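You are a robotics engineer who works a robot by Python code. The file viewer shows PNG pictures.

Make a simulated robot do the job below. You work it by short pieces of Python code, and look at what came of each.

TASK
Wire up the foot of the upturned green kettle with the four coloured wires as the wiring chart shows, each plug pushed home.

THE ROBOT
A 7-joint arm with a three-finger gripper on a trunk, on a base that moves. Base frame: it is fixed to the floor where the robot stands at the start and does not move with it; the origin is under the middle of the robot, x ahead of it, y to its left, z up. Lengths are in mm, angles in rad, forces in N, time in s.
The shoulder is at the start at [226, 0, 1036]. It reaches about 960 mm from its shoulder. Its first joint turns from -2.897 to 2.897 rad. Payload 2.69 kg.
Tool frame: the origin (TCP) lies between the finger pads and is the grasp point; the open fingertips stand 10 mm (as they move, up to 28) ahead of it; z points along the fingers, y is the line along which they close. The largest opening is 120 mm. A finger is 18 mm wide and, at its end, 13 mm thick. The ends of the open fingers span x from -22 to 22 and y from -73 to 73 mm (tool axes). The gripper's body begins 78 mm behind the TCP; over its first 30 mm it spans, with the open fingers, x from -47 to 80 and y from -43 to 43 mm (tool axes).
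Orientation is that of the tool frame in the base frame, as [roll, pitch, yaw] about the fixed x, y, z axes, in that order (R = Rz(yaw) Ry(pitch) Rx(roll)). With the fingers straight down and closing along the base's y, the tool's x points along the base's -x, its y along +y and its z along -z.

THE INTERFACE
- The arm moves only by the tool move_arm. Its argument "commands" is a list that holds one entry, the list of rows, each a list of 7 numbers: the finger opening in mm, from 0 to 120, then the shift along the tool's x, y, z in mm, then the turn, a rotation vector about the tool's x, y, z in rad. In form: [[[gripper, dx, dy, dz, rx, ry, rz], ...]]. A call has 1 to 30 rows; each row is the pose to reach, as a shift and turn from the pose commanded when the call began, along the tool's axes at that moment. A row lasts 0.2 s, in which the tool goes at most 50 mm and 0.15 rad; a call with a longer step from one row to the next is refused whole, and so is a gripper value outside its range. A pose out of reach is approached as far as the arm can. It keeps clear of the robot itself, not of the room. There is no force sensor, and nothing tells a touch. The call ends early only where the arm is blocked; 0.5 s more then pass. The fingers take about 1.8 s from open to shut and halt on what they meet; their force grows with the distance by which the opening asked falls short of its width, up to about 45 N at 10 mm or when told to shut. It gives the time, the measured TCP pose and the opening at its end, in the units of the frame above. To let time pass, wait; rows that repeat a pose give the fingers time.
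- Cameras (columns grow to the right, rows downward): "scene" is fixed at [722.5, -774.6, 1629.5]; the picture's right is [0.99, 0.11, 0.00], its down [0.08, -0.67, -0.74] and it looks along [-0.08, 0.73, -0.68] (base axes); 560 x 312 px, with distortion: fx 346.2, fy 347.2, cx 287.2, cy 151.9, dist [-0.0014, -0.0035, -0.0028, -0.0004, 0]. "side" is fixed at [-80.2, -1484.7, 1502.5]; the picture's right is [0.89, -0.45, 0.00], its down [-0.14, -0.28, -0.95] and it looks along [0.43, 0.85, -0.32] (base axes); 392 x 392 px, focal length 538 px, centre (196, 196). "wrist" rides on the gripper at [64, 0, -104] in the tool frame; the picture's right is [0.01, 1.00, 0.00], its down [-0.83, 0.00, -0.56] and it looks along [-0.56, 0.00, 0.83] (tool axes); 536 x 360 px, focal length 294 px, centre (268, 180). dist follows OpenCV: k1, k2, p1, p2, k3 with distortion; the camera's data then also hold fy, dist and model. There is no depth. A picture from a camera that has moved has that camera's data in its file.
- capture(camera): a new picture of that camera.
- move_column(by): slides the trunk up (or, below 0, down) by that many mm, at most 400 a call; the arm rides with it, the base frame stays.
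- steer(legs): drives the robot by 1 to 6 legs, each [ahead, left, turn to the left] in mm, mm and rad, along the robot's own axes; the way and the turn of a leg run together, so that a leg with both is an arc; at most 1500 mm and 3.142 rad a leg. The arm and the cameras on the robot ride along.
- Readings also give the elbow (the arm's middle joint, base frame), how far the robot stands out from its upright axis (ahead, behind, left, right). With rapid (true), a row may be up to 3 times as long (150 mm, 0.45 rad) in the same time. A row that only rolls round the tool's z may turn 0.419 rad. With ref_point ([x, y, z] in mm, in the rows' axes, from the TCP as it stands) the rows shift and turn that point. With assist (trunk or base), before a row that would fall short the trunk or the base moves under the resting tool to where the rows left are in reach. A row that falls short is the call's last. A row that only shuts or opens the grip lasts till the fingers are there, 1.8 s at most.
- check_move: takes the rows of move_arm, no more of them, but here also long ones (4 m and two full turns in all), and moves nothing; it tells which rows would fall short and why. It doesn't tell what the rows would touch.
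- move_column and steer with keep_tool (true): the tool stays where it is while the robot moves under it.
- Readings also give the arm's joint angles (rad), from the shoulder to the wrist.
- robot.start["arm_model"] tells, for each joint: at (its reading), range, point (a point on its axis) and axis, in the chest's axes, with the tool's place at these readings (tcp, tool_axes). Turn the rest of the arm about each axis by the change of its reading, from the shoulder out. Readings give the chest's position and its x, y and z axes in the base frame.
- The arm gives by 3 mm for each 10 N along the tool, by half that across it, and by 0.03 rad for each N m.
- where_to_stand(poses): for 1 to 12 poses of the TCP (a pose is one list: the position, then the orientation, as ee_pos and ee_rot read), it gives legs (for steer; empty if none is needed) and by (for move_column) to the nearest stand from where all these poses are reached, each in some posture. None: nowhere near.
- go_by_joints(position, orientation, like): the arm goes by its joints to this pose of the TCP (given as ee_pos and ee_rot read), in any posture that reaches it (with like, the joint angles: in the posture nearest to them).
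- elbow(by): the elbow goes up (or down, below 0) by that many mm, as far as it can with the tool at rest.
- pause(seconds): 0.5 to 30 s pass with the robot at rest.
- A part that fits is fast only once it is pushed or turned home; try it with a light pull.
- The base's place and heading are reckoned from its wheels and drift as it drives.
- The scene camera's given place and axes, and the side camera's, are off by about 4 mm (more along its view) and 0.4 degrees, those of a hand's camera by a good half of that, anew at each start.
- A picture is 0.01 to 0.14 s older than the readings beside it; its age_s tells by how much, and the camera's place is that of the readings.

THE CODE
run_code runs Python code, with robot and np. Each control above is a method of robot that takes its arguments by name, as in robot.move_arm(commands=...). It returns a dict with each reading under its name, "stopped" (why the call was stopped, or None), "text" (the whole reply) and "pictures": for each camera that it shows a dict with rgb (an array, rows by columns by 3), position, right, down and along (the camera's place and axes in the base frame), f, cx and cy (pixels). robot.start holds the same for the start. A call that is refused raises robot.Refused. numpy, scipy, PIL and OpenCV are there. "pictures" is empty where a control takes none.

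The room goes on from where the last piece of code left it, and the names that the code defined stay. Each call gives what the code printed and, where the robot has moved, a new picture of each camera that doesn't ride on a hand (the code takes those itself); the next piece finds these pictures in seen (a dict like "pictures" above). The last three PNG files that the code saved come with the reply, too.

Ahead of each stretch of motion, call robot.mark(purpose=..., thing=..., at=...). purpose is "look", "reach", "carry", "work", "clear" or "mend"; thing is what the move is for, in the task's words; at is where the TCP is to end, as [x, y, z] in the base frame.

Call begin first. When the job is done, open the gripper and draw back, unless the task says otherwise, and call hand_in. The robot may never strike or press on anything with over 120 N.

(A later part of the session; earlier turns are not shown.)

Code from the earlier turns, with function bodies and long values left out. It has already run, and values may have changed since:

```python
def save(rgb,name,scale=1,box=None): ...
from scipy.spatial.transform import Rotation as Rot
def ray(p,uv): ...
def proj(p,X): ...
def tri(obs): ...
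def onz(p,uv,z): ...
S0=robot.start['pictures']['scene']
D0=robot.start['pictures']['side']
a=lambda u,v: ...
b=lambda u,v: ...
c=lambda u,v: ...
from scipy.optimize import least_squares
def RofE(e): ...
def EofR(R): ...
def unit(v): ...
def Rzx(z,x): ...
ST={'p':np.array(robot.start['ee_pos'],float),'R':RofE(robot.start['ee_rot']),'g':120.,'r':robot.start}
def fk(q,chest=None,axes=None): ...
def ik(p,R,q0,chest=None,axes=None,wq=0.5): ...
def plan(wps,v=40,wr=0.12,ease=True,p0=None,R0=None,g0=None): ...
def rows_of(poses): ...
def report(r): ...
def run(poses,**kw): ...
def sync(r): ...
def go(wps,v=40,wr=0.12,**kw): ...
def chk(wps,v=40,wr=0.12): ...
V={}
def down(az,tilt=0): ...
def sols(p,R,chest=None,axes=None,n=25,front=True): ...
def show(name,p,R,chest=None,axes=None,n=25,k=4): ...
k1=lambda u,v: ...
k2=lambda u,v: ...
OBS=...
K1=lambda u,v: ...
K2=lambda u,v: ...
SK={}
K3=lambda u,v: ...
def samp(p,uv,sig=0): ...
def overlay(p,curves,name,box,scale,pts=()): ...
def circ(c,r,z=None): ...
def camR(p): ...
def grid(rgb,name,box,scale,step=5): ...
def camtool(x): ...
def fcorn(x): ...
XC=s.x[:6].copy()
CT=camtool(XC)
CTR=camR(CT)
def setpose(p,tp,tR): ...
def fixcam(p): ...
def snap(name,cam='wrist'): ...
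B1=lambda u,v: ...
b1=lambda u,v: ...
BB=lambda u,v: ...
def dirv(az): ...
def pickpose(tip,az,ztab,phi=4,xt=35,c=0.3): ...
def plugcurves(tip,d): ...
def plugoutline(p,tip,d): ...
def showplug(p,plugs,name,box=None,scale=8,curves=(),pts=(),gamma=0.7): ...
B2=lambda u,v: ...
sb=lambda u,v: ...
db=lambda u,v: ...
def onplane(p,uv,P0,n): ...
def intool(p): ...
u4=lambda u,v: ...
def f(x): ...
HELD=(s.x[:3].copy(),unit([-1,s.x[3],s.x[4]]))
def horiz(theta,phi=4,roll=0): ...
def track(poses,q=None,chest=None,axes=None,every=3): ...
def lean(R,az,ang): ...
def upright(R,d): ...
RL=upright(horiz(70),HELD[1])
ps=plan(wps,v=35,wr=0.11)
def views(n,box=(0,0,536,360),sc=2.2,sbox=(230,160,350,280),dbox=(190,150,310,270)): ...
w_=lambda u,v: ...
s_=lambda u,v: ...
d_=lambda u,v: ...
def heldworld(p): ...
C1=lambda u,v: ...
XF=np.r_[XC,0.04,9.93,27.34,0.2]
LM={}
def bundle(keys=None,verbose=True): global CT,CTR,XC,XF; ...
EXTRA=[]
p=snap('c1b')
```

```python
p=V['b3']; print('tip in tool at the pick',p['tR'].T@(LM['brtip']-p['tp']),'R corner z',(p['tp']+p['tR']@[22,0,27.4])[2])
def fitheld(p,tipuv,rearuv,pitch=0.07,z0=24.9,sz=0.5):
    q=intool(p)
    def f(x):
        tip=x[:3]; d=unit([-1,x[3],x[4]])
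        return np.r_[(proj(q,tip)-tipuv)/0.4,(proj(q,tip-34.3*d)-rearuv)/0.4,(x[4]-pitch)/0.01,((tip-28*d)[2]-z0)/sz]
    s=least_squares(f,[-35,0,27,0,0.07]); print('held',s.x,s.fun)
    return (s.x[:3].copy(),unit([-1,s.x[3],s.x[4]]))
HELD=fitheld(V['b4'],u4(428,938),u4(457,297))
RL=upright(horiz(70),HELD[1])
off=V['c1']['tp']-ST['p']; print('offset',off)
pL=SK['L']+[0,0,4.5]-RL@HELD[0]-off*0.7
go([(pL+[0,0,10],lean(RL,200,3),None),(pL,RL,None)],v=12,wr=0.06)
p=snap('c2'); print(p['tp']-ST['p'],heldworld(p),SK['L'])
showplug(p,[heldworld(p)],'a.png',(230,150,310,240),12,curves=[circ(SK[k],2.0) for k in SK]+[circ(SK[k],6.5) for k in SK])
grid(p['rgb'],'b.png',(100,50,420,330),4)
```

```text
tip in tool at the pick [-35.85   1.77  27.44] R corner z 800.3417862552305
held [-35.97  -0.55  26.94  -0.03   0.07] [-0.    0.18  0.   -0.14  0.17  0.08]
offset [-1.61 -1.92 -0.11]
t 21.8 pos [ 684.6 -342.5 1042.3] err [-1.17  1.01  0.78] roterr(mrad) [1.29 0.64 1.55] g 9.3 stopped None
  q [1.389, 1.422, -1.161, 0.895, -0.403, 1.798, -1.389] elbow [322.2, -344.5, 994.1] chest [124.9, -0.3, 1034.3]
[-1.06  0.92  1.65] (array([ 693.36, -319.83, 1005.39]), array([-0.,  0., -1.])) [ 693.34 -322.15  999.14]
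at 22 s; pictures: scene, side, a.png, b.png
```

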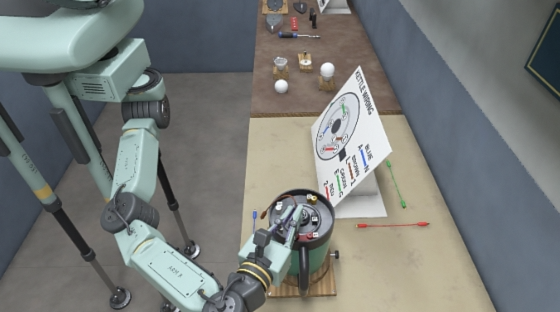

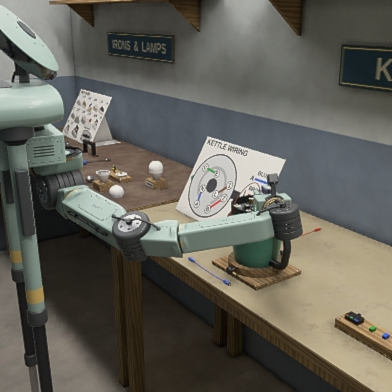

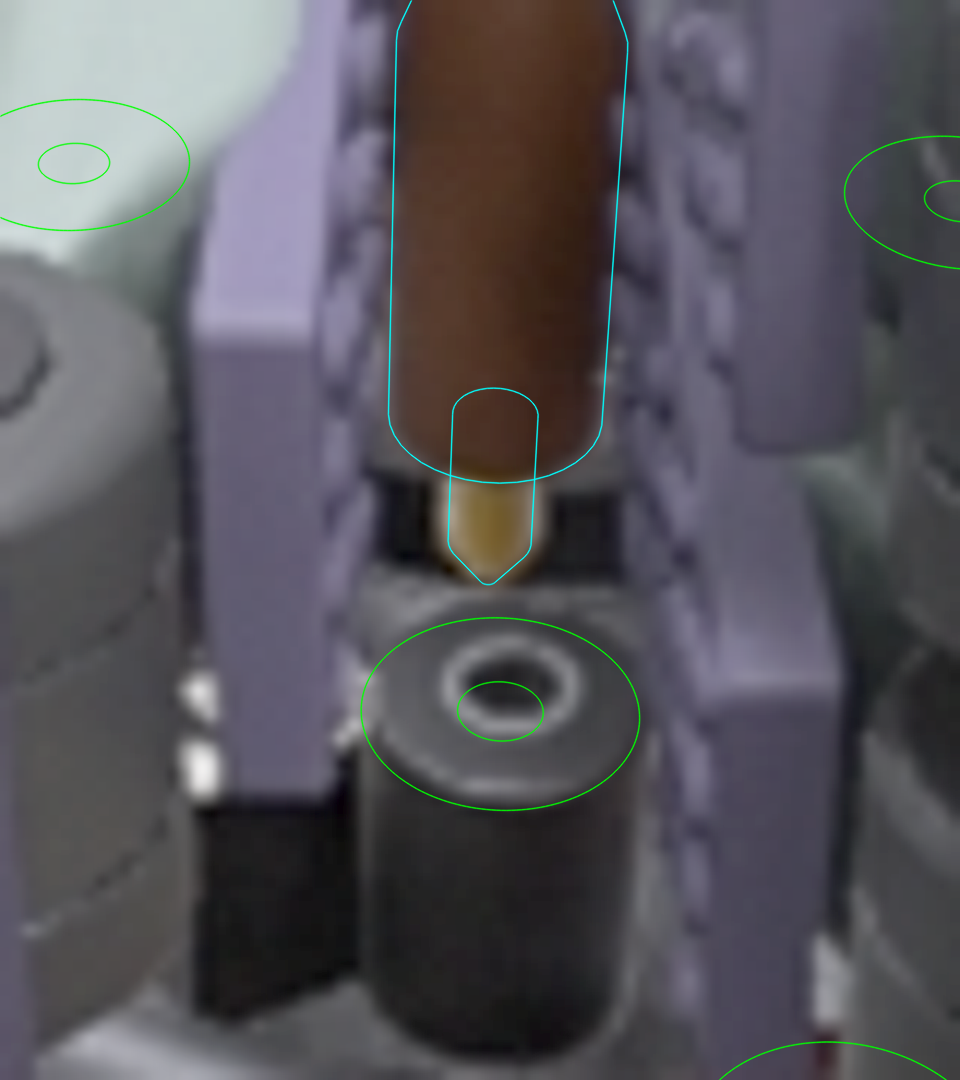

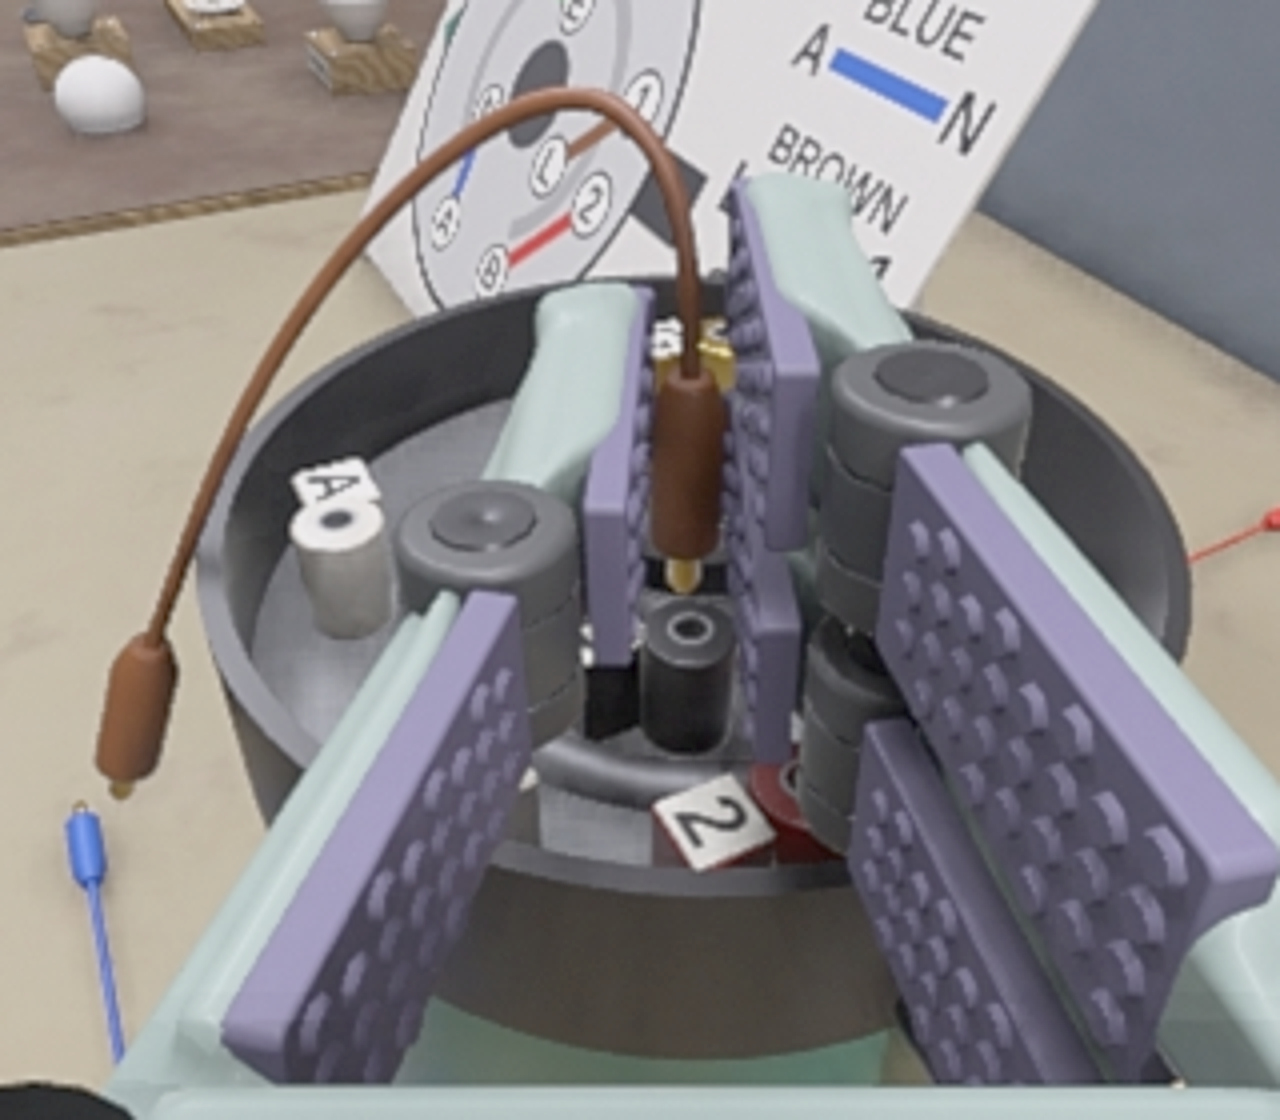

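```python
def holefit(p,X,rad=5):
    """sub-pixel centre of a socket's hole near the projection of X (or near pixel X)"""
    uv=proj(p,X) if len(X)==3 else np.array(X,float)
    g=p['rgb'].astype(float).mean(2)
    o,d=ray(p,uv); Xc=onz(p,uv,SK['L'][2])
    t=np.linspace(0,2*np.pi,24,endpoint=False); ring=np.stack([np.cos(t),np.sin(t),0*t],1)
    def sc(dx):
        c=Xc+[dx[0],dx[1],0]
        return samp(p,proj(p,c+1.2*ring)).mean()-samp(p,proj(p,c+2.6*ring)).mean()
    best=min(((sc((a_,b_)),a_,b_) for a_ in np.arange(-2.4,2.5,0.3) for b_ in np.arange(-2.4,2.5,0.3)))
    from scipy.optimize import minimize
    s=minimize(sc,best[1:],method='Nelder-Mead',options={'xatol':0.01,'initial_simplex':np.array(best[1:])+np.array([[0,0],[.2,0],[0,.2]])})
    return proj(p,Xc+[s.x[0],s.x[1],0]),-s.fun
p=V['c2']
print(holefit(p,(230+510/12,150+684/12)),(230+510/12,150+684/12)); print(holefit(p,(100+338/4,50+520/4)),(100+338/4,50+520/4))
for k in 'ABNLEG21':
    for i,(q,uv) in enumerate(OBS[k]):
        h,s_=holefit(q,uv); print(k,np.round(h-uv,2),round(s_),end='; '); OBS[k][i]=(q,h)
    print()
OBS['L'].append((p,holefit(p,(230+510/12,150+684/12))[0])); OBS['A'].append((p,holefit(p,(100+338/4,50+520/4))[0]))
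for q in V.values():
    if 'prior' in q: q['sp']=0.9
bundle()
HELD=fitheld(V['b4'],u4(428,938),u4(457,297))
print('tip-socket',heldworld(p)[0]-SK['L'],'offset',p['tp']-ST['p'])
```

```text
(array([272.46, 207.21]), np.float64(65.55218607856764)) (272.5, 207.0)
(array([184.3 , 179.92]), np.float64(94.97678376633444)) (184.5, 180.0)
A [-0.57  0.92] 33; A [0.24 0.92] 78; A [ 0.05 -0.14] 107; 
B [-0.03  0.37] 61; B [-0.02  0.05] 104; 
N [0.22 0.09] 87; N [0.02 0.23] 138; 
L [ 0.2  -0.02] 82; L [0.31 0.01] 124; L [-0.12  0.09] 111; 
E [0.15 0.01] 109; E [0.33 0.04] 111; 
G [0.16 0.24] 97; G [-0.02  0.15] 121; 
2 [0.04 0.13] 72; 2 [0.14 0.  ] 130; 2 [ 0.1  -0.01] 164; 
1 [-0.02  0.28] 95; 1 [0.   0.39] 113; 
cost 9.989665596989335 cam [-0.65 -2.04  1.5 ] [ 1.68 -1.51  0.28] [ 0.06  9.6  26.91  0.19]
['k1'] [ 0.19 -0.23  0.45 -0.09 -0.5  -1.15]
['k2'] [-0.22  0.66  0.51 -0.02  0.45  1.4 ]
['c1'] [-0.35  0.16 -0.69 -0.4  -0.03  0.34]
['c2'] [-0.54 -0.42 -0.5  -0.27 -0.01  0.3 ]
['b1'] [ 0.57 -0.02  0.04 -0.03 -0.16  0.32]
['b2'] [ 0.35 -0.15  0.2  -0.06 -0.1  -0.08]
A [ 650.05 -282.18  999.52] [0.4, 0.3, 0.1, 0.1]
B [ 655.94 -323.27  999.49] [0.2, 0.2]
N [ 686.18 -272.63  999.49] [0.2, 0.2]
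L [ 693.43 -322.04  999.49] [0.2, 0.1, 0.1, 0.0]
E [ 732.55 -291.    999.49] [0.0, 0.0]
G [ 729.52 -244.74  999.49] [0.0, 0.0]
2 [ 697.53 -351.58  999.5 ] [0.0, 0.0, 0.0]
1 [ 726.48 -347.35  999.5 ] [0.0, 0.1]
ctr [ 703.94 -295.19  998.89] [0.0, 0.1, 0.1]
brtip [ 666.79 -174.92  804.5 ] [0.1, 0.2, 0.2]
spot [ 642.71 -148.82  799.32] [0.1, 0.1, 0.2]
screw1 [ 613.84 -215.23  810.91] [0.2, 0.2, 0.2]
held [-35.98  -0.55  26.92  -0.03   0.07] [-0.    0.13  0.   -0.1   0.13  0.06]
tip-socket [-0.63  1.76  5.39] offset [-1.61  0.5   1.15]
at 22 s; pictures: none, as the robot has not moved
```

```python
OBS['A'][0]=K1(251,433); OBS['A'][1]=K2(687,209)
def locate(p,obs,sp=0.9,sr=2.0,sg=0.25,verbose=True):
    """refit one picture's tool pose to known points: obs=[(X,uv)]"""
    def f(d):
        setpose(p,p['prior'][0]+d[:3],Rot.from_rotvec(d[3:]/1000).as_matrix()@p['prior'][1])
        return np.concatenate([d[:3]/sp,d[3:]/sr]+[(proj(p,X)-uv)/sg for X,uv in obs])
    s=least_squares(f,np.zeros(6)); f(s.x)
    if verbose: print('pose shift',s.x,'resid',s.fun[6:]*sg)
def locsk(p,keys,**kw):
    obs=[]
    for k in keys:
        h,s_=holefit(p,SK[k]); print(k,h,round(s_),end='; '); obs.append((SK[k],h))
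    locate(p,obs,**kw); return obs
def closeup(p,name='a.png',box=(230,150,310,240),sc=12):
    showplug(p,[heldworld(p)],name,box,sc,curves=[circ(SK[k],2.0) for k in SK]+[circ(SK[k],6.5) for k in SK])
go([(ST['p']+[0.65,-1.9,-3.6],None,None)],v=2.5,wr=0.06)
p=snap('c3'); locsk(p,'LA'); print('tip-socket',heldworld(p)[0]-SK['L'],'offset',p['tp']-ST['p']); closeup(p)
```

```text
t 22.7 pos [ 685.3 -345.9 1038.7] err [-1.12 -0.49  0.78] roterr(mrad) [-0.71 -0.18  3.58] g 9.3 stopped None
  q [1.381, 1.421, -1.162, 0.876, -0.408, 1.808, -1.4] elbow [326.5, -346.9, 995.0] chest [124.8, -0.3, 1034.3]
L [269.14 199.22] 44; A [180.66 172.37] 99; pose shift [-0.42  0.3  -0.52 -0.13 -0.04 -0.08] resid [-0.08 -0.01  0.06  0.03]
tip-socket [ 0.64 -0.73  1.18] offset [-0.97 -0.05  0.57]
at 23 s; pictures: scene, side, a.png
```

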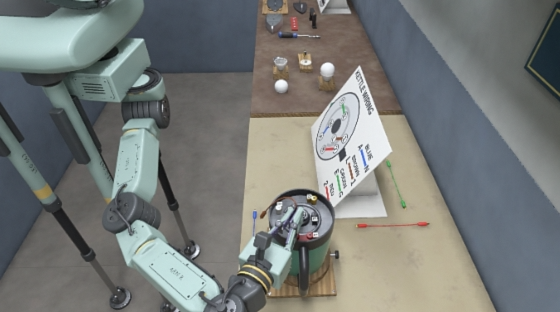

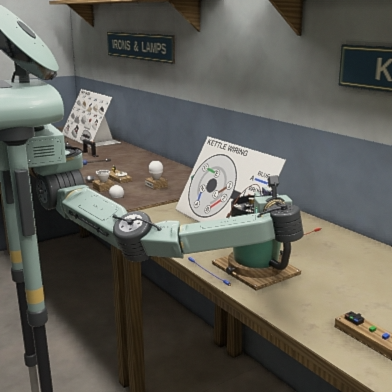

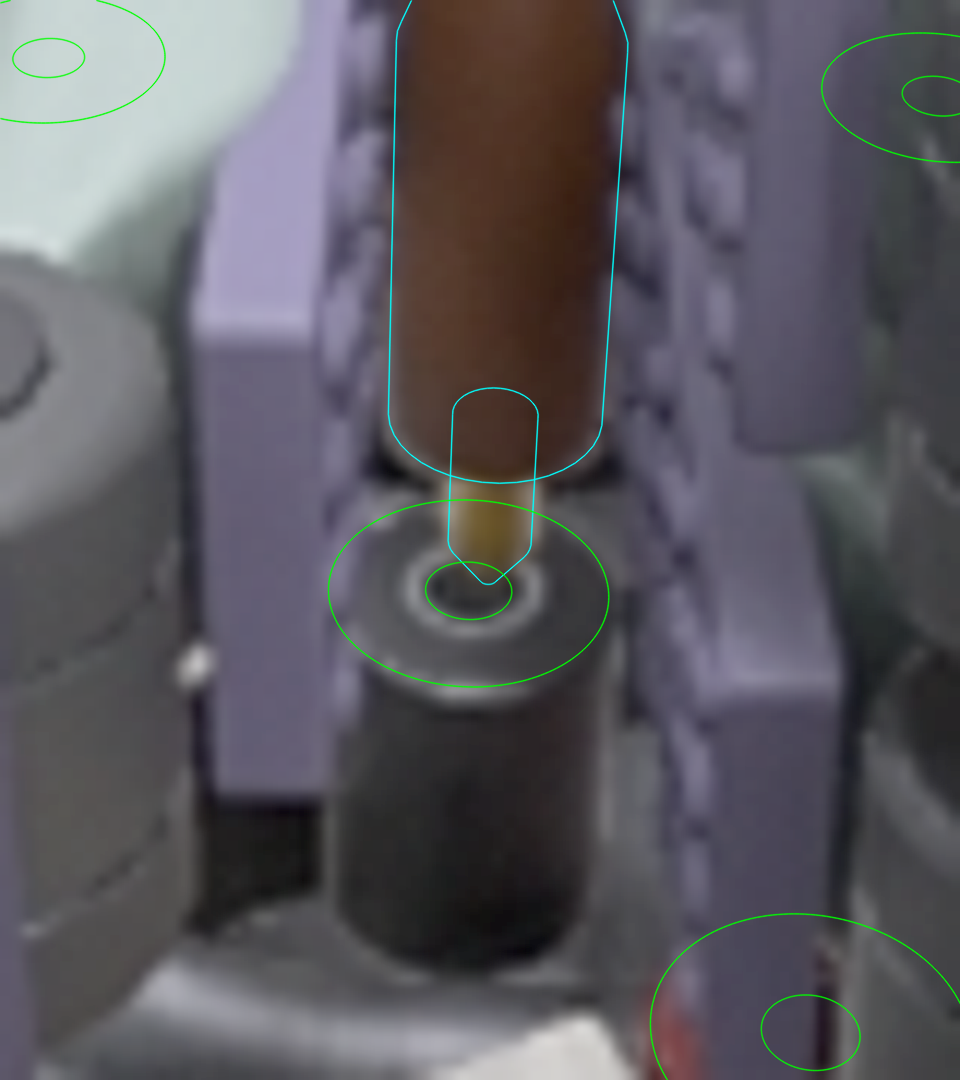

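```python
robot.mark(purpose='work',thing='brown plug into socket L',at=[float(x) for x in ST['p']+[-0.5,0.5,-11]])
go([(ST['p']+[-0.55,0.5,-1.5],None,None),(ST['p']+[-0.55,0.5,-7],None,None)],v=2.0)
p=snap('c4'); locsk(p,'A'); print('tip-socket',heldworld(p)[0]-SK['L'],'offset',p['tp']-ST['p']); closeup(p,box=(230,120,310,220),sc=11)
```

```text
t 24.1 pos [ 684.3 -345.5 1033.2] err [-1.57 -0.59  2.28] roterr(mrad) [ 4.38 -3.99  0.73] g 9.3 stopped None
  q [1.384, 1.408, -1.162, 0.883, -0.412, 1.805, -1.407] elbow [325.7, -344.9, 989.7] chest [124.6, -0.2, 1034.4]
A [180.22 165.61] 105; pose shift [ 0.06  0.21  0.31  0.13  0.04 -0.05] resid [-0.   -0.02]
tip-socket [ 0.08 -0.31 -4.18] offset [-1.22 -0.26  2.07]
at 24 s; pictures: scene, side, a.png
```

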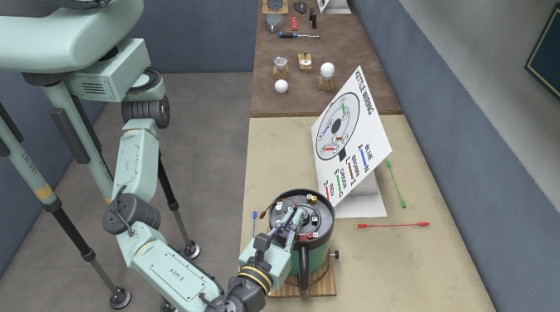

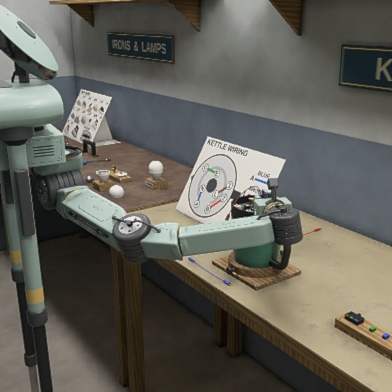

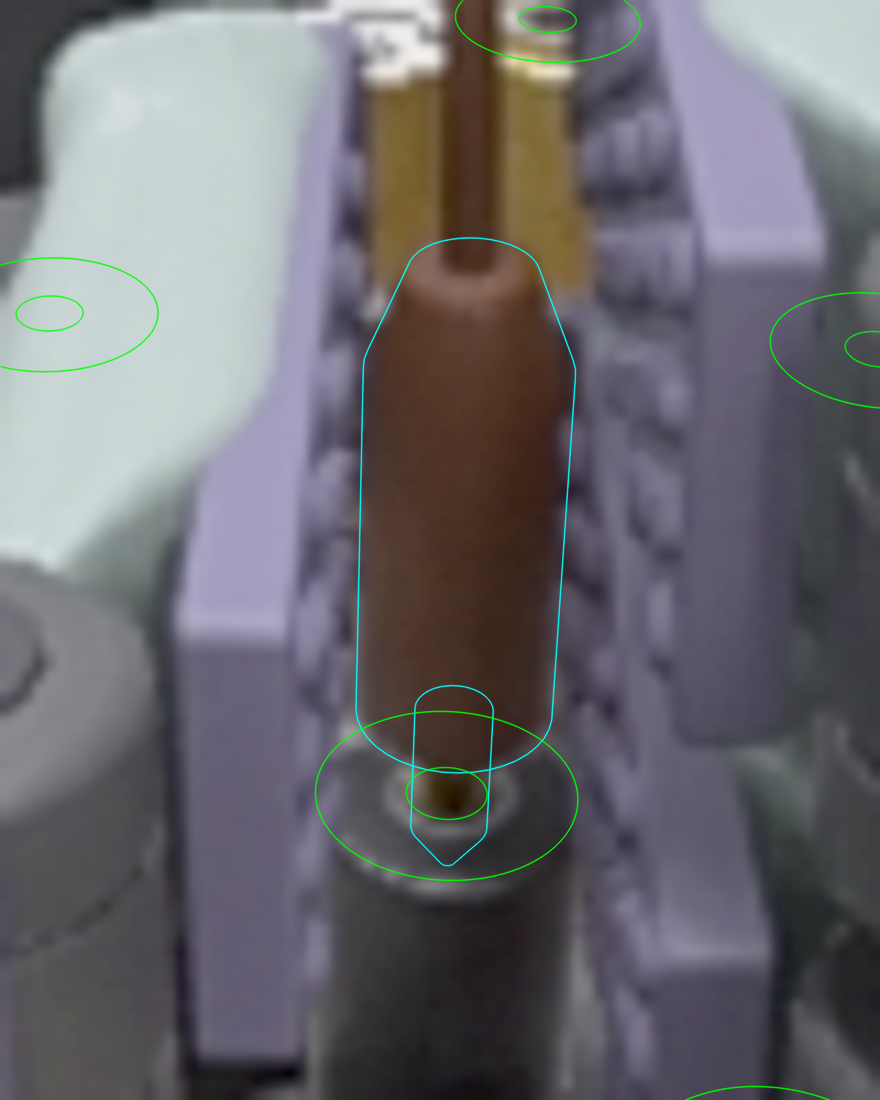

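```python
go([(ST['p']+[0,0,-8.0],None,None)],v=2.0)
p=snap('c5'); locsk(p,'A'); print('tip-socket',heldworld(p)[0]-SK['L'],'offset',p['tp']-ST['p']); closeup(p,box=(230,120,310,220),sc=11)
```

```text
t 25.4 pos [ 685.1 -345.1 1026.6] err [-0.77 -0.19  3.68] roterr(mrad) [ 7.8  -8.61  3.9 ] g 9.3 stopped None
  q [1.384, 1.396, -1.164, 0.881, -0.417, 1.805, -1.417] elbow [323.8, -345.1, 985.5] chest [124.4, -0.1, 1034.4]
A [178.98 157.56] 106; pose shift [-0.51  0.22  0.33  0.13  0.13  0.12] resid [-0.02 -0.01]
tip-socket [ 0.12 -0.04 -9.96] offset [-1.29 -0.14  4.18]
at 25 s; pictures: scene, side, a.png
```

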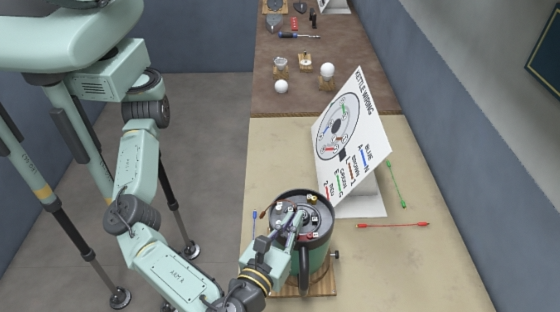

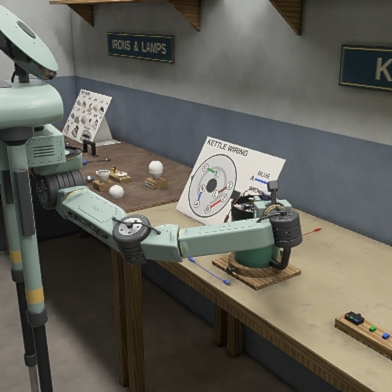

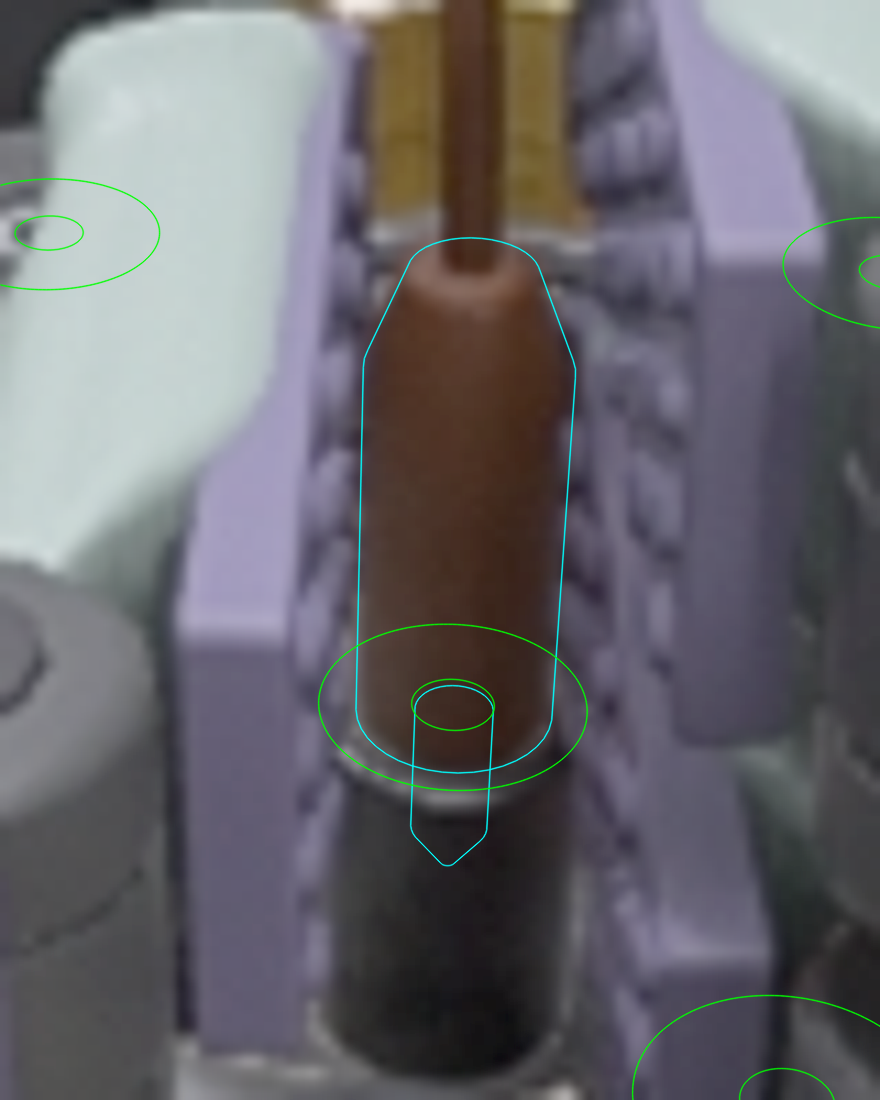

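```python
z0=ST['p'].copy()
go([(z0+[0,0,-2.0],None,None)],v=2.0)
p=snap('c6'); locsk(p,'A'); print('tip-socket',heldworld(p)[0]-SK['L'],'offset',p['tp']-ST['p']); closeup(p,'a.png',box=(230,120,310,220),sc=8)
go([(z0+[0,0,5.5],None,None)],v=2.5)
p=snap('c7'); locsk(p,'A'); print('tip-socket',heldworld(p)[0]-SK['L'],'offset',p['tp']-ST['p']); closeup(p,'b.png',box=(230,120,310,220),sc=8)
```

```text
t 25.8 pos [ 685.1 -345.2 1026.5] err [-0.77 -0.29  5.58] roterr(mrad) [ 10.08 -10.56   1.98] g 9.3 stopped None
  q [1.384, 1.396, -1.162, 0.881, -0.417, 1.805, -1.419] elbow [325.2, -344.8, 982.7] chest [125.3, -0.4, 1034.2]
A [178.81 157.56] 109; pose shift [-0.29  0.1   0.14  0.06  0.06  0.07] resid [-0.01 -0.01]
tip-socket [  0.15   0.02 -10.07] offset [-1.37 -0.15  5.99]
t 27.1 pos [ 685.5 -344.9 1026.8] err [-0.37  0.01 -1.62] roterr(mrad) [0.29 0.35 0.56] g 9.3 stopped None
  q [1.384, 1.401, -1.162, 0.883, -0.422, 1.806, -1.41] elbow [325.0, -346.1, 986.0] chest [126.5, 0.5, 1034.2]
A [178.59 157.83] 112; pose shift [-0.01  0.27  0.43  0.17  0.08 -0.04] resid [-0.   -0.02]
tip-socket [  0.19   0.24 -10.21] offset [-0.93  0.4  -1.35]
at 27 s; pictures: scene, side, a.png, b.png
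```

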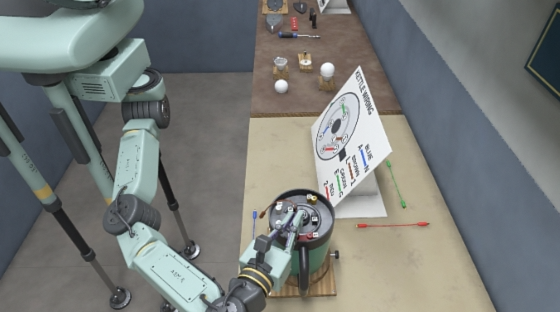

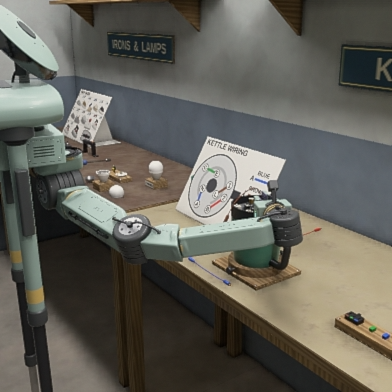

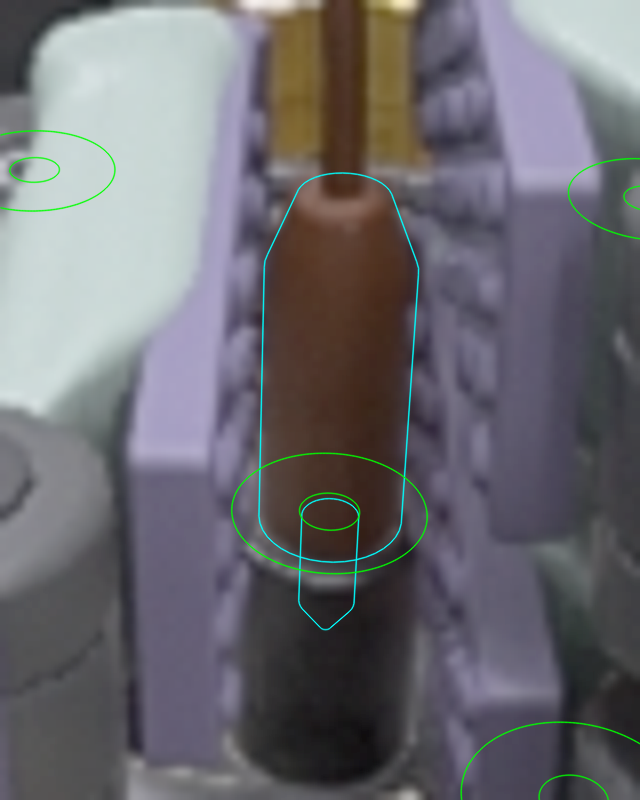

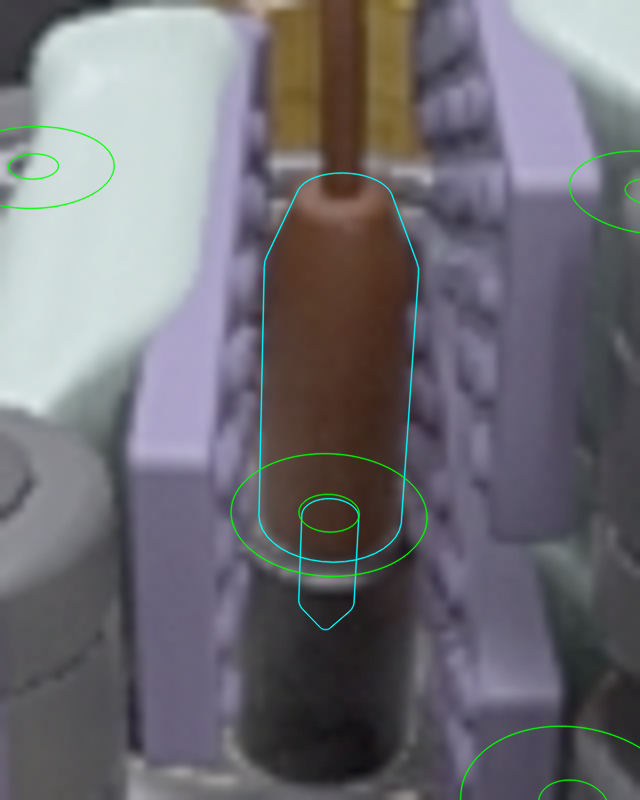

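```python
p=V['c7']; s=snap('c7s','scene'); d=snap('c7d','side')
grid(p['rgb'],'a.png',(90,50,300,280),5); grid(s['rgb'],'b.png',(245,180,315,250),14); grid(d['rgb'],'c.png',(215,170,285,240),14)
```

```text
at 27 s; pictures: a.png, b.png, c.png
```

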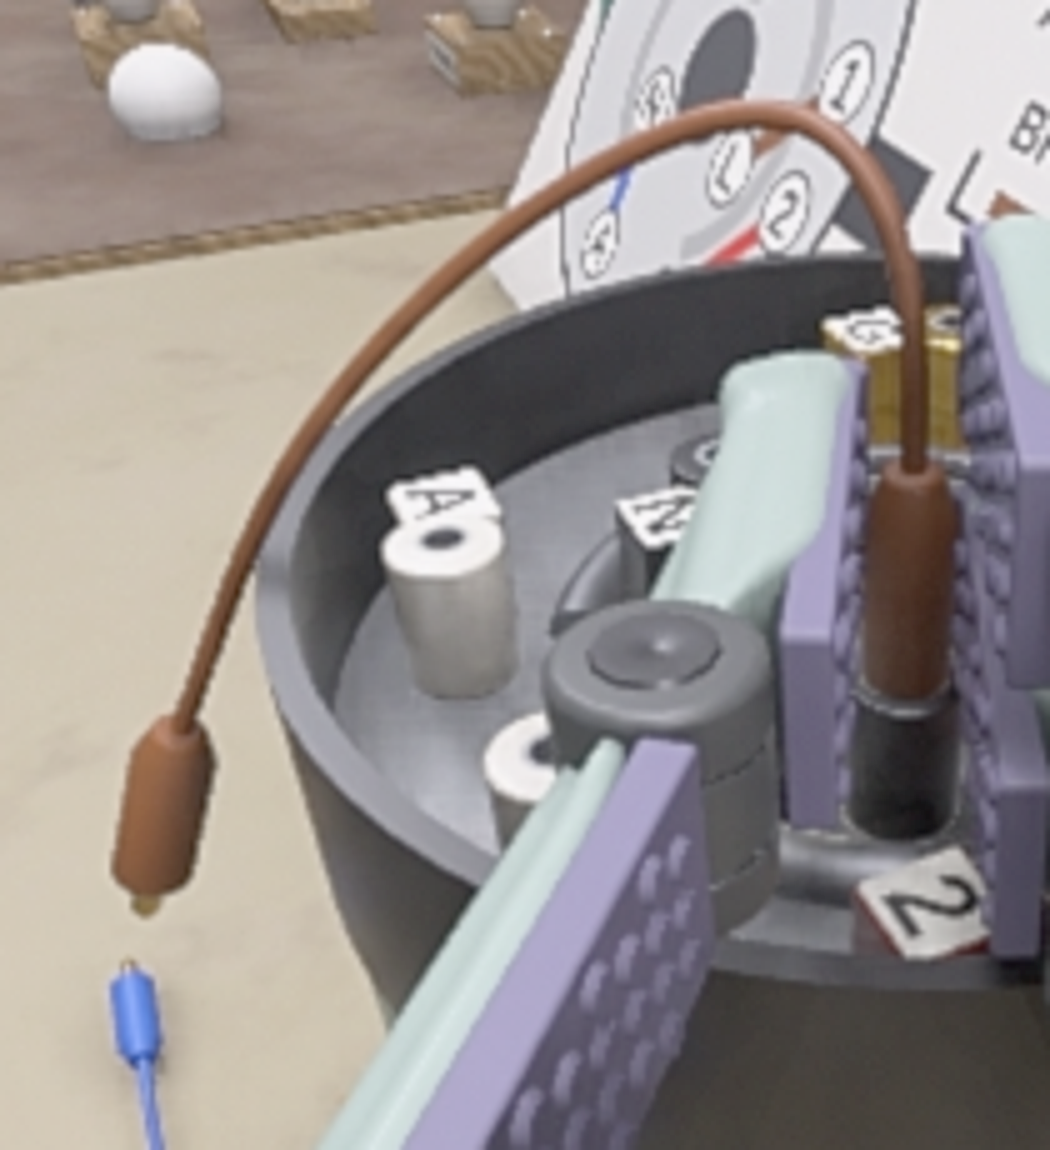

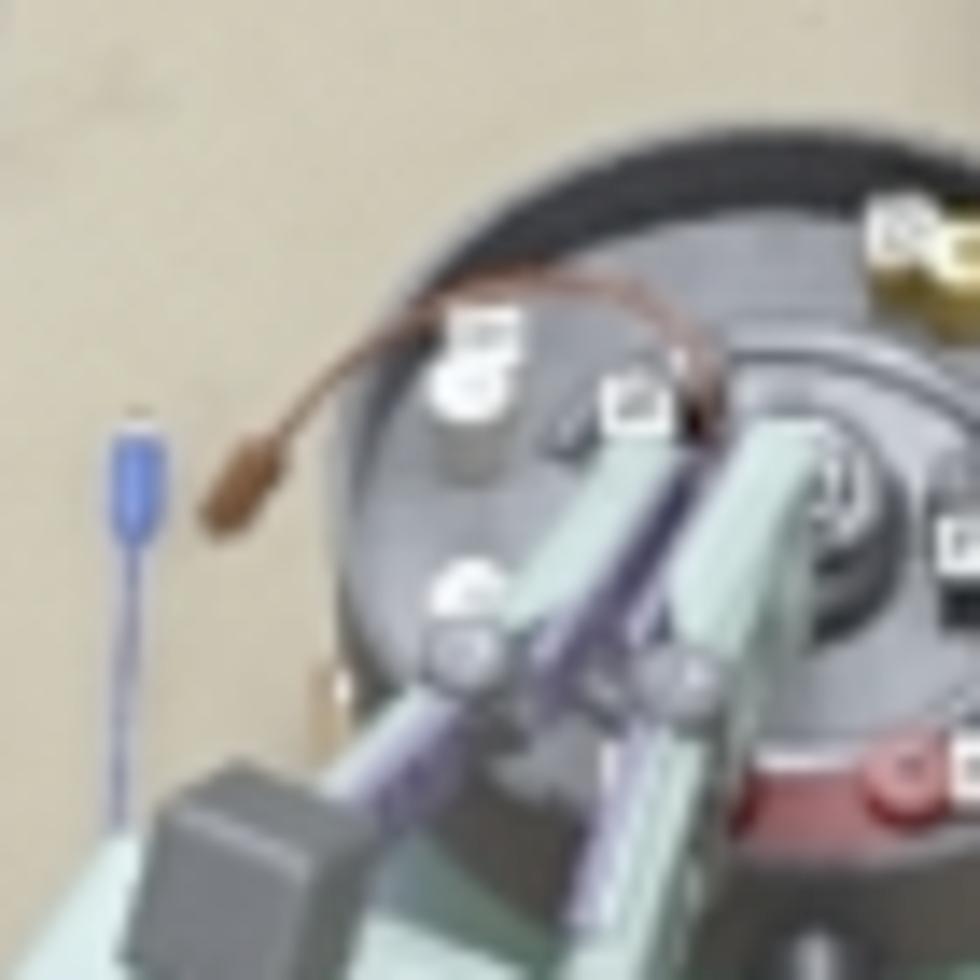

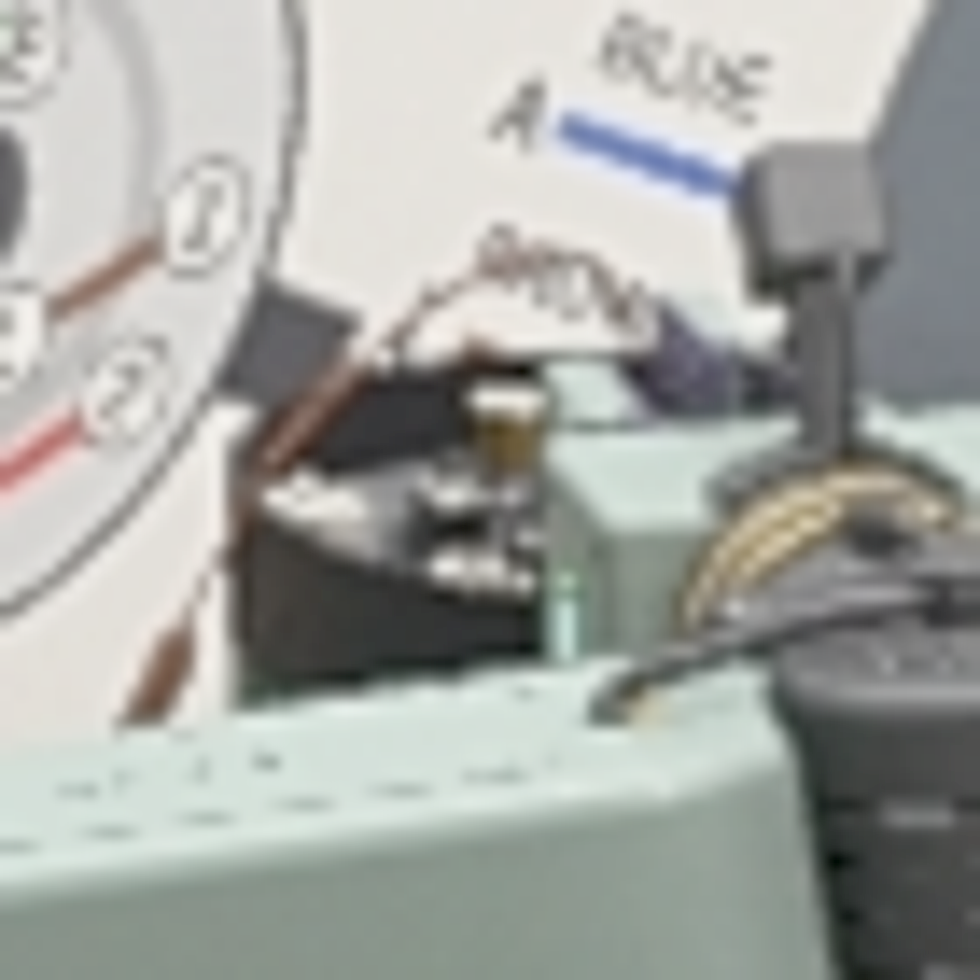

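```python
def fitfixed(P0,obs):
    def cam(x):
        q=dict(P0); R=Rot.from_rotvec(x[3:]/1000).as_matrix()
        q['position']=P0['position']+x[:3]
        for k in ('right','down','along'): q[k]=R@P0[k]
        return q
    f=lambda x:np.concatenate([x[:3]/4,x[3:]/6]+[(proj(cam(x),X)-uv)/sg for X,uv,sg in obs])
    s=least_squares(f,np.zeros(6)); print(s.x,s.fun[6:]); q=cam(s.x); return {k:q[k] for k in ('position','right','down','along')}
z12=lambda u,v:np.array([262+u/12,180+v/12])
bl1=onz(*BB(250,450),804.5); bl2=tri([k1(438,252),K3(180,122),b1(288,622)])[0]; print(bl1,bl2)
brh=LM['brtip']-dirv(-65)*21
SCN=fitfixed(S0,[(SK['G'],z12(628,214),.3),(SK['A'],z12(200,330),.4),(SK['B'],z12(203,512),.3),(SK['2'],z12(412,665),.3),(SK['1'],z12(575,658),.3),(LM['ctr'],z12(476,415),.3),(bl1,a(124,822)[1],.4),(bl2,a(106,1098)[1],.5)])
SID=fitfixed(D0,[(SK['G'],(222+405/12,180+218/12),.4),(bl1,b(207,697)[1],.4),(bl2,b(381,812)[1],.5),(brh,b(343,662)[1],.4)])
def fx(p,C): p.update(C); return p
for k,q in V.items():
    if 'prior' not in q: fx(q,SCN if 'dist' in q else SID)
S0=fx(dict(S0),SCN); D0=fx(dict(D0),SID)
_snap=snap
def snap(name,cam='wrist'):
    p=_snap(name,cam)
    if cam=='scene': fx(p,SCN)
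    if cam=='side': fx(p,SID)
    return p
w_=lambda u,v:(V['c7'],(90+u/5,50+v/5)); s_=lambda u,v:(V['c7s'],(245+u/14,180+v/14)); d_=lambda u,v:(V['c7d'],(215+u/14,170+v/14))
rear,e=tri([w_(182,728),s_(275,445),d_(185,630)]); print(rear,e)
sh,e=tri([w_(152,862),s_(218,522)]); print(sh,e,unit(sh-rear),np.linalg.norm(sh-rear))
C0=(SK['N']+SK['L']+SK['E'])/3
for X in (rear,sh): print(np.linalg.norm((X-C0)[:2]),np.degrees(np.arctan2(*(X-C0)[1::-1])))
for k,o in {'red2':[a(962,869),b(836,548)],'green2':[a(866,770),b(722,524)],'chartTR':[a(813,508),b(681,197)],'chartTL':[a(648,75),b(287,82)]}.items(): print(k,*tri(o))
```

```text
[ 561.16 -163.49  804.5 ] [ 584.04 -338.42  805.48]
[ 1.18  1.17  0.41 -0.87 -3.24  0.22] [-0.38  0.64 -0.14  0.06 -0.33 -0.44  0.26 -0.4   0.59  0.36 -0.26 -0.4
  0.17 -0.01  0.22  0.37]
[-0.46 -1.3   0.58 -2.84 -0.19  4.36] [ 0.26 -0.62 -0.38  0.31  0.86 -0.15 -0.65  0.47]
[ 616.68 -282.19  978.67] [0.4, 0.1, 0.4]
[ 608.19 -287.02  962.99] [1.0, 1.0] [-0.46 -0.26 -0.85] 18.478466704034858
88.34149707678523 171.51455044245392
96.21384586416657 175.10885040980762
red2 [1045.91 -145.1   807.61] [1.4, 1.4]
green2 [999.56 -79.23 809.7 ] [1.0, 1.0]
chartTR [ 907.76 -137.21 1068.08] [0.1, 0.1]
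chartTL [ 846.09  282.48 1065.22] [0.0, 0.0]
at 27 s; pictures: none, as the robot has not moved
```

```python
def fingerpts(g,zt=27.4):
    """sample points of the three end links and their knuckles, tool axes"""
    P=[]
    for (x0,x1,s) in [(-9,9,-1),(-22,-4,1),(4,22,1)]:
        for x in np.linspace(x0,x1,4):
            for y in (0,6.5,13):
                for z in np.linspace(zt-36,zt,7): P.append([x,s*(g/2+y),z])
            for y in (4,14,24):
                for z in (zt-55,zt-45,zt-36): P.append([x,s*(g/2+y),z])
    return np.array(P)
def wallclear(p,R,g):
    X=p+fingerpts(g)@R.T; r=np.linalg.norm((X-C0)[:,:2],axis=1); h=X[:,2]-(C0[2]+3.4)
    dist=np.where(h<0,r-75,np.hypot(np.maximum(r-75,0),h)); i=dist.argmin(); return dist[i],fingerpts(g)[i]
def grasp_air(tip,d,theta,phi=4,xt=35.8,m=3.5):
    """tool pose that takes the plug (tip, d) in the front overlap of the pads, coming from heading theta"""
    y=np.array([np.sin(np.radians(theta)),-np.cos(np.radians(theta)),0]); y=unit(y-d*(y@d))
    z0=np.cross(-d,y); ph=np.radians(phi); z=z0*np.cos(ph)+d*np.sin(ph); x=np.cross(y,z)
    R=np.stack([x,y,z],1); c=np.array(tip)-d*28
    return c-R@np.array([-(xt-28),0,27.4-m]),R
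d=unit([-0.46,-0.1,-0.88]); tip=rear+34.3*d
for t in (-35,-25,-15,-5,5,15):
    for ph in (0,4,8):
        p,R=grasp_air(tip,d,t,ph); print(t,ph,wallclear(p,R,17),wallclear(p,R,9.5)[0])
pg,Rg=grasp_air(tip,d,-20,4)
back=ST['p']-ST['R'][:,2]*40+[0,0,8]
wps=[(ST['p']+[0,0,-1.5],None,22),(back,None,22),((575,-365,1035),horiz(28,22),22),(pg-Rg[:,2]*35,Rg,22)]
track(plan(wps)); chk(wps)
```

```text
-35 0 (np.float64(1.5535531757246304), array([  9. , -21.5,  27.4])) 1.5393324415943113
-35 4 (np.float64(0.5931299893282187), array([  9. , -21.5,  27.4])) -0.034258697621496026
-35 8 (np.float64(-0.314108314099812), array([  9. , -21.5,  27.4])) -1.5083637652351598
-25 0 (np.float64(1.4603957820827134), array([22. ,  8.5, 27.4])) 0.6878139546125368
-25 4 (np.float64(-0.17967214842366275), array([22. ,  8.5, 27.4])) -0.9838811643301852
-25 8 (np.float64(-1.724378551114711), array([22. ,  8.5, 27.4])) -2.5621387538811433
-15 0 (np.float64(0.14467004600479072), array([22. ,  8.5, 27.4])) -0.06841947951001259
-15 4 (np.float64(-1.551940728311365), array([22. ,  8.5, 27.4])) -1.7816427692774965
-15 8 (np.float64(-3.1575257979894786), array([22. ,  8.5, 27.4])) -3.4054938516028272
-5 0 (np.float64(-1.2190176342790977), array([22. , 15. , 27.4])) -1.1988335613327479
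-5 4 (np.float64(-2.909983480117745), array([22. , 15. , 27.4])) -2.897242826218786
-5 8 (np.float64(-4.510133475791434), array([22. , 15. , 27.4])) -4.505959025237388
5 0 (np.float64(-3.7805878770247574), array([22. , 21.5, 27.4])) -3.5492287110211436
5 4 (np.float64(-5.461181449693072), array([22. , 21.5, 27.4])) -5.22778839806584
5 8 (np.float64(-7.050659077629078), array([22. , 21.5, 27.4])) -6.815776703641532
15 0 (np.float64(-6.624831293914653), array([22. , 21.5, 27.4])) -5.84276813456394
15 4 (np.float64(-8.267861851514994), array([22. , 21.5, 27.4])) -7.465385621196262
15 8 (np.float64(-9.818809872267607), array([22. , 21.5, 27.4])) -8.99593018557455
0 [1.37, 1.42, -1.16, 0.83, -0.42, 1.84, -1.42] err 0.0 elb [ 329. -344.  993.]
3 [1.6, 1.41, -1.17, 1.1, -0.48, 1.64, -1.3] err 0.0 elb [ 248. -358.  989.]
6 [1.92, 1.41, -1.22, 1.56, -0.61, 1.28, -1.08] err 0.0 elb [ 136. -347.  989.]
9 [2.18, 1.5, -1.28, 1.93, -0.79, 0.93, -0.81] err 0.0 elb [  49. -314. 1020.]
12 [2.37, 1.88, -1.41, 2.31, -1.07, 0.38, -0.32] err 0.0 elb [   5. -261. 1148.]
15 [2.33, 1.92, -1.31, 2.57, -2.09, 0.64, 0.87] err 6.1 elb [  22. -267. 1166.]
16 [2.31, 1.98, -1.31, 2.57, -2.11, 0.65, 0.95] err 13.8 elb [  32. -265. 1185.]
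would fall short: row 16, 17 (row 16: joint 4 at its end (1 is at the shoulder); short by 6.0 mm and 0.035 rad; the last pose is in reach with the trunk moved by -50.0 mm; with assist the robot looks for a place from which the rows are in reach)
at 27 s; pictures: scene, side
```

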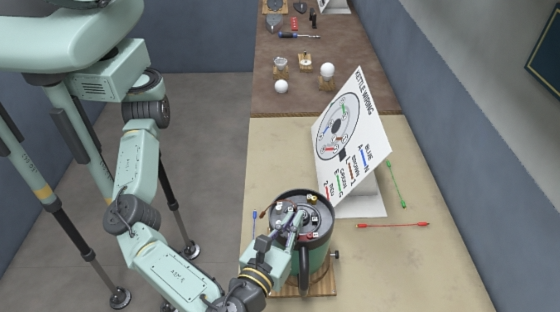

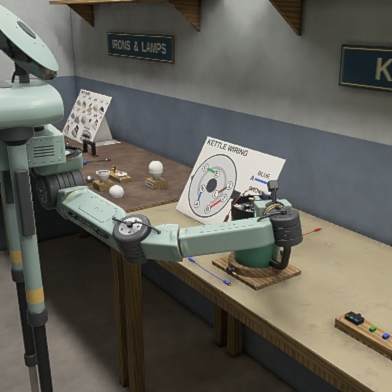

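```python
robot.mark(purpose='clear',thing='brown plug in socket L',at=[float(x) for x in back])
pn=ST['p']+[0,0,-1.5]
ps=[(pn,ST['R'],ST['g']),(pn,ST['R'],20)]+plan([(pn-ST['R'][:,2]*10+[0,0,2],None,22),(back,None,22)],v=15,p0=pn,g0=20)
run(ps)
p=snap('c8'); grid(p['rgb'],'a.png',(90,30,400,280),4)
robot.mark(purpose='reach',thing='brown wire, free plug',at=[float(x) for x in pg])
r=robot.move_column(by=-120,keep_tool=True); report(r)
```

```text
t 29.1 pos [ 671.5 -383.  1042.1] err [-0.66 -0.63  2.82] roterr(mrad) [ 1.29 -0.03  0.58] g 22.7 stopped None
  q [1.316, 1.47, -1.141, 0.639, -0.419, 1.962, -1.445] elbow [346.6, -338.2, 1009.8] chest [126.4, 0.5, 1034.4]
t 32.9 pos [ 670.7 -380.4 1041.6] err [-1.46  1.97  2.32] roterr(mrad) [-0.71 -0.25 -7.41] g 22.7 stopped None
  q [1.267, 1.759, -1.489, 0.468, 0.03, 2.005, -1.403] elbow [365.9, -323.6, 985.1] chest [126.0, 0.0, 912.7]
at 33 s; pictures: scene, side, a.png
```

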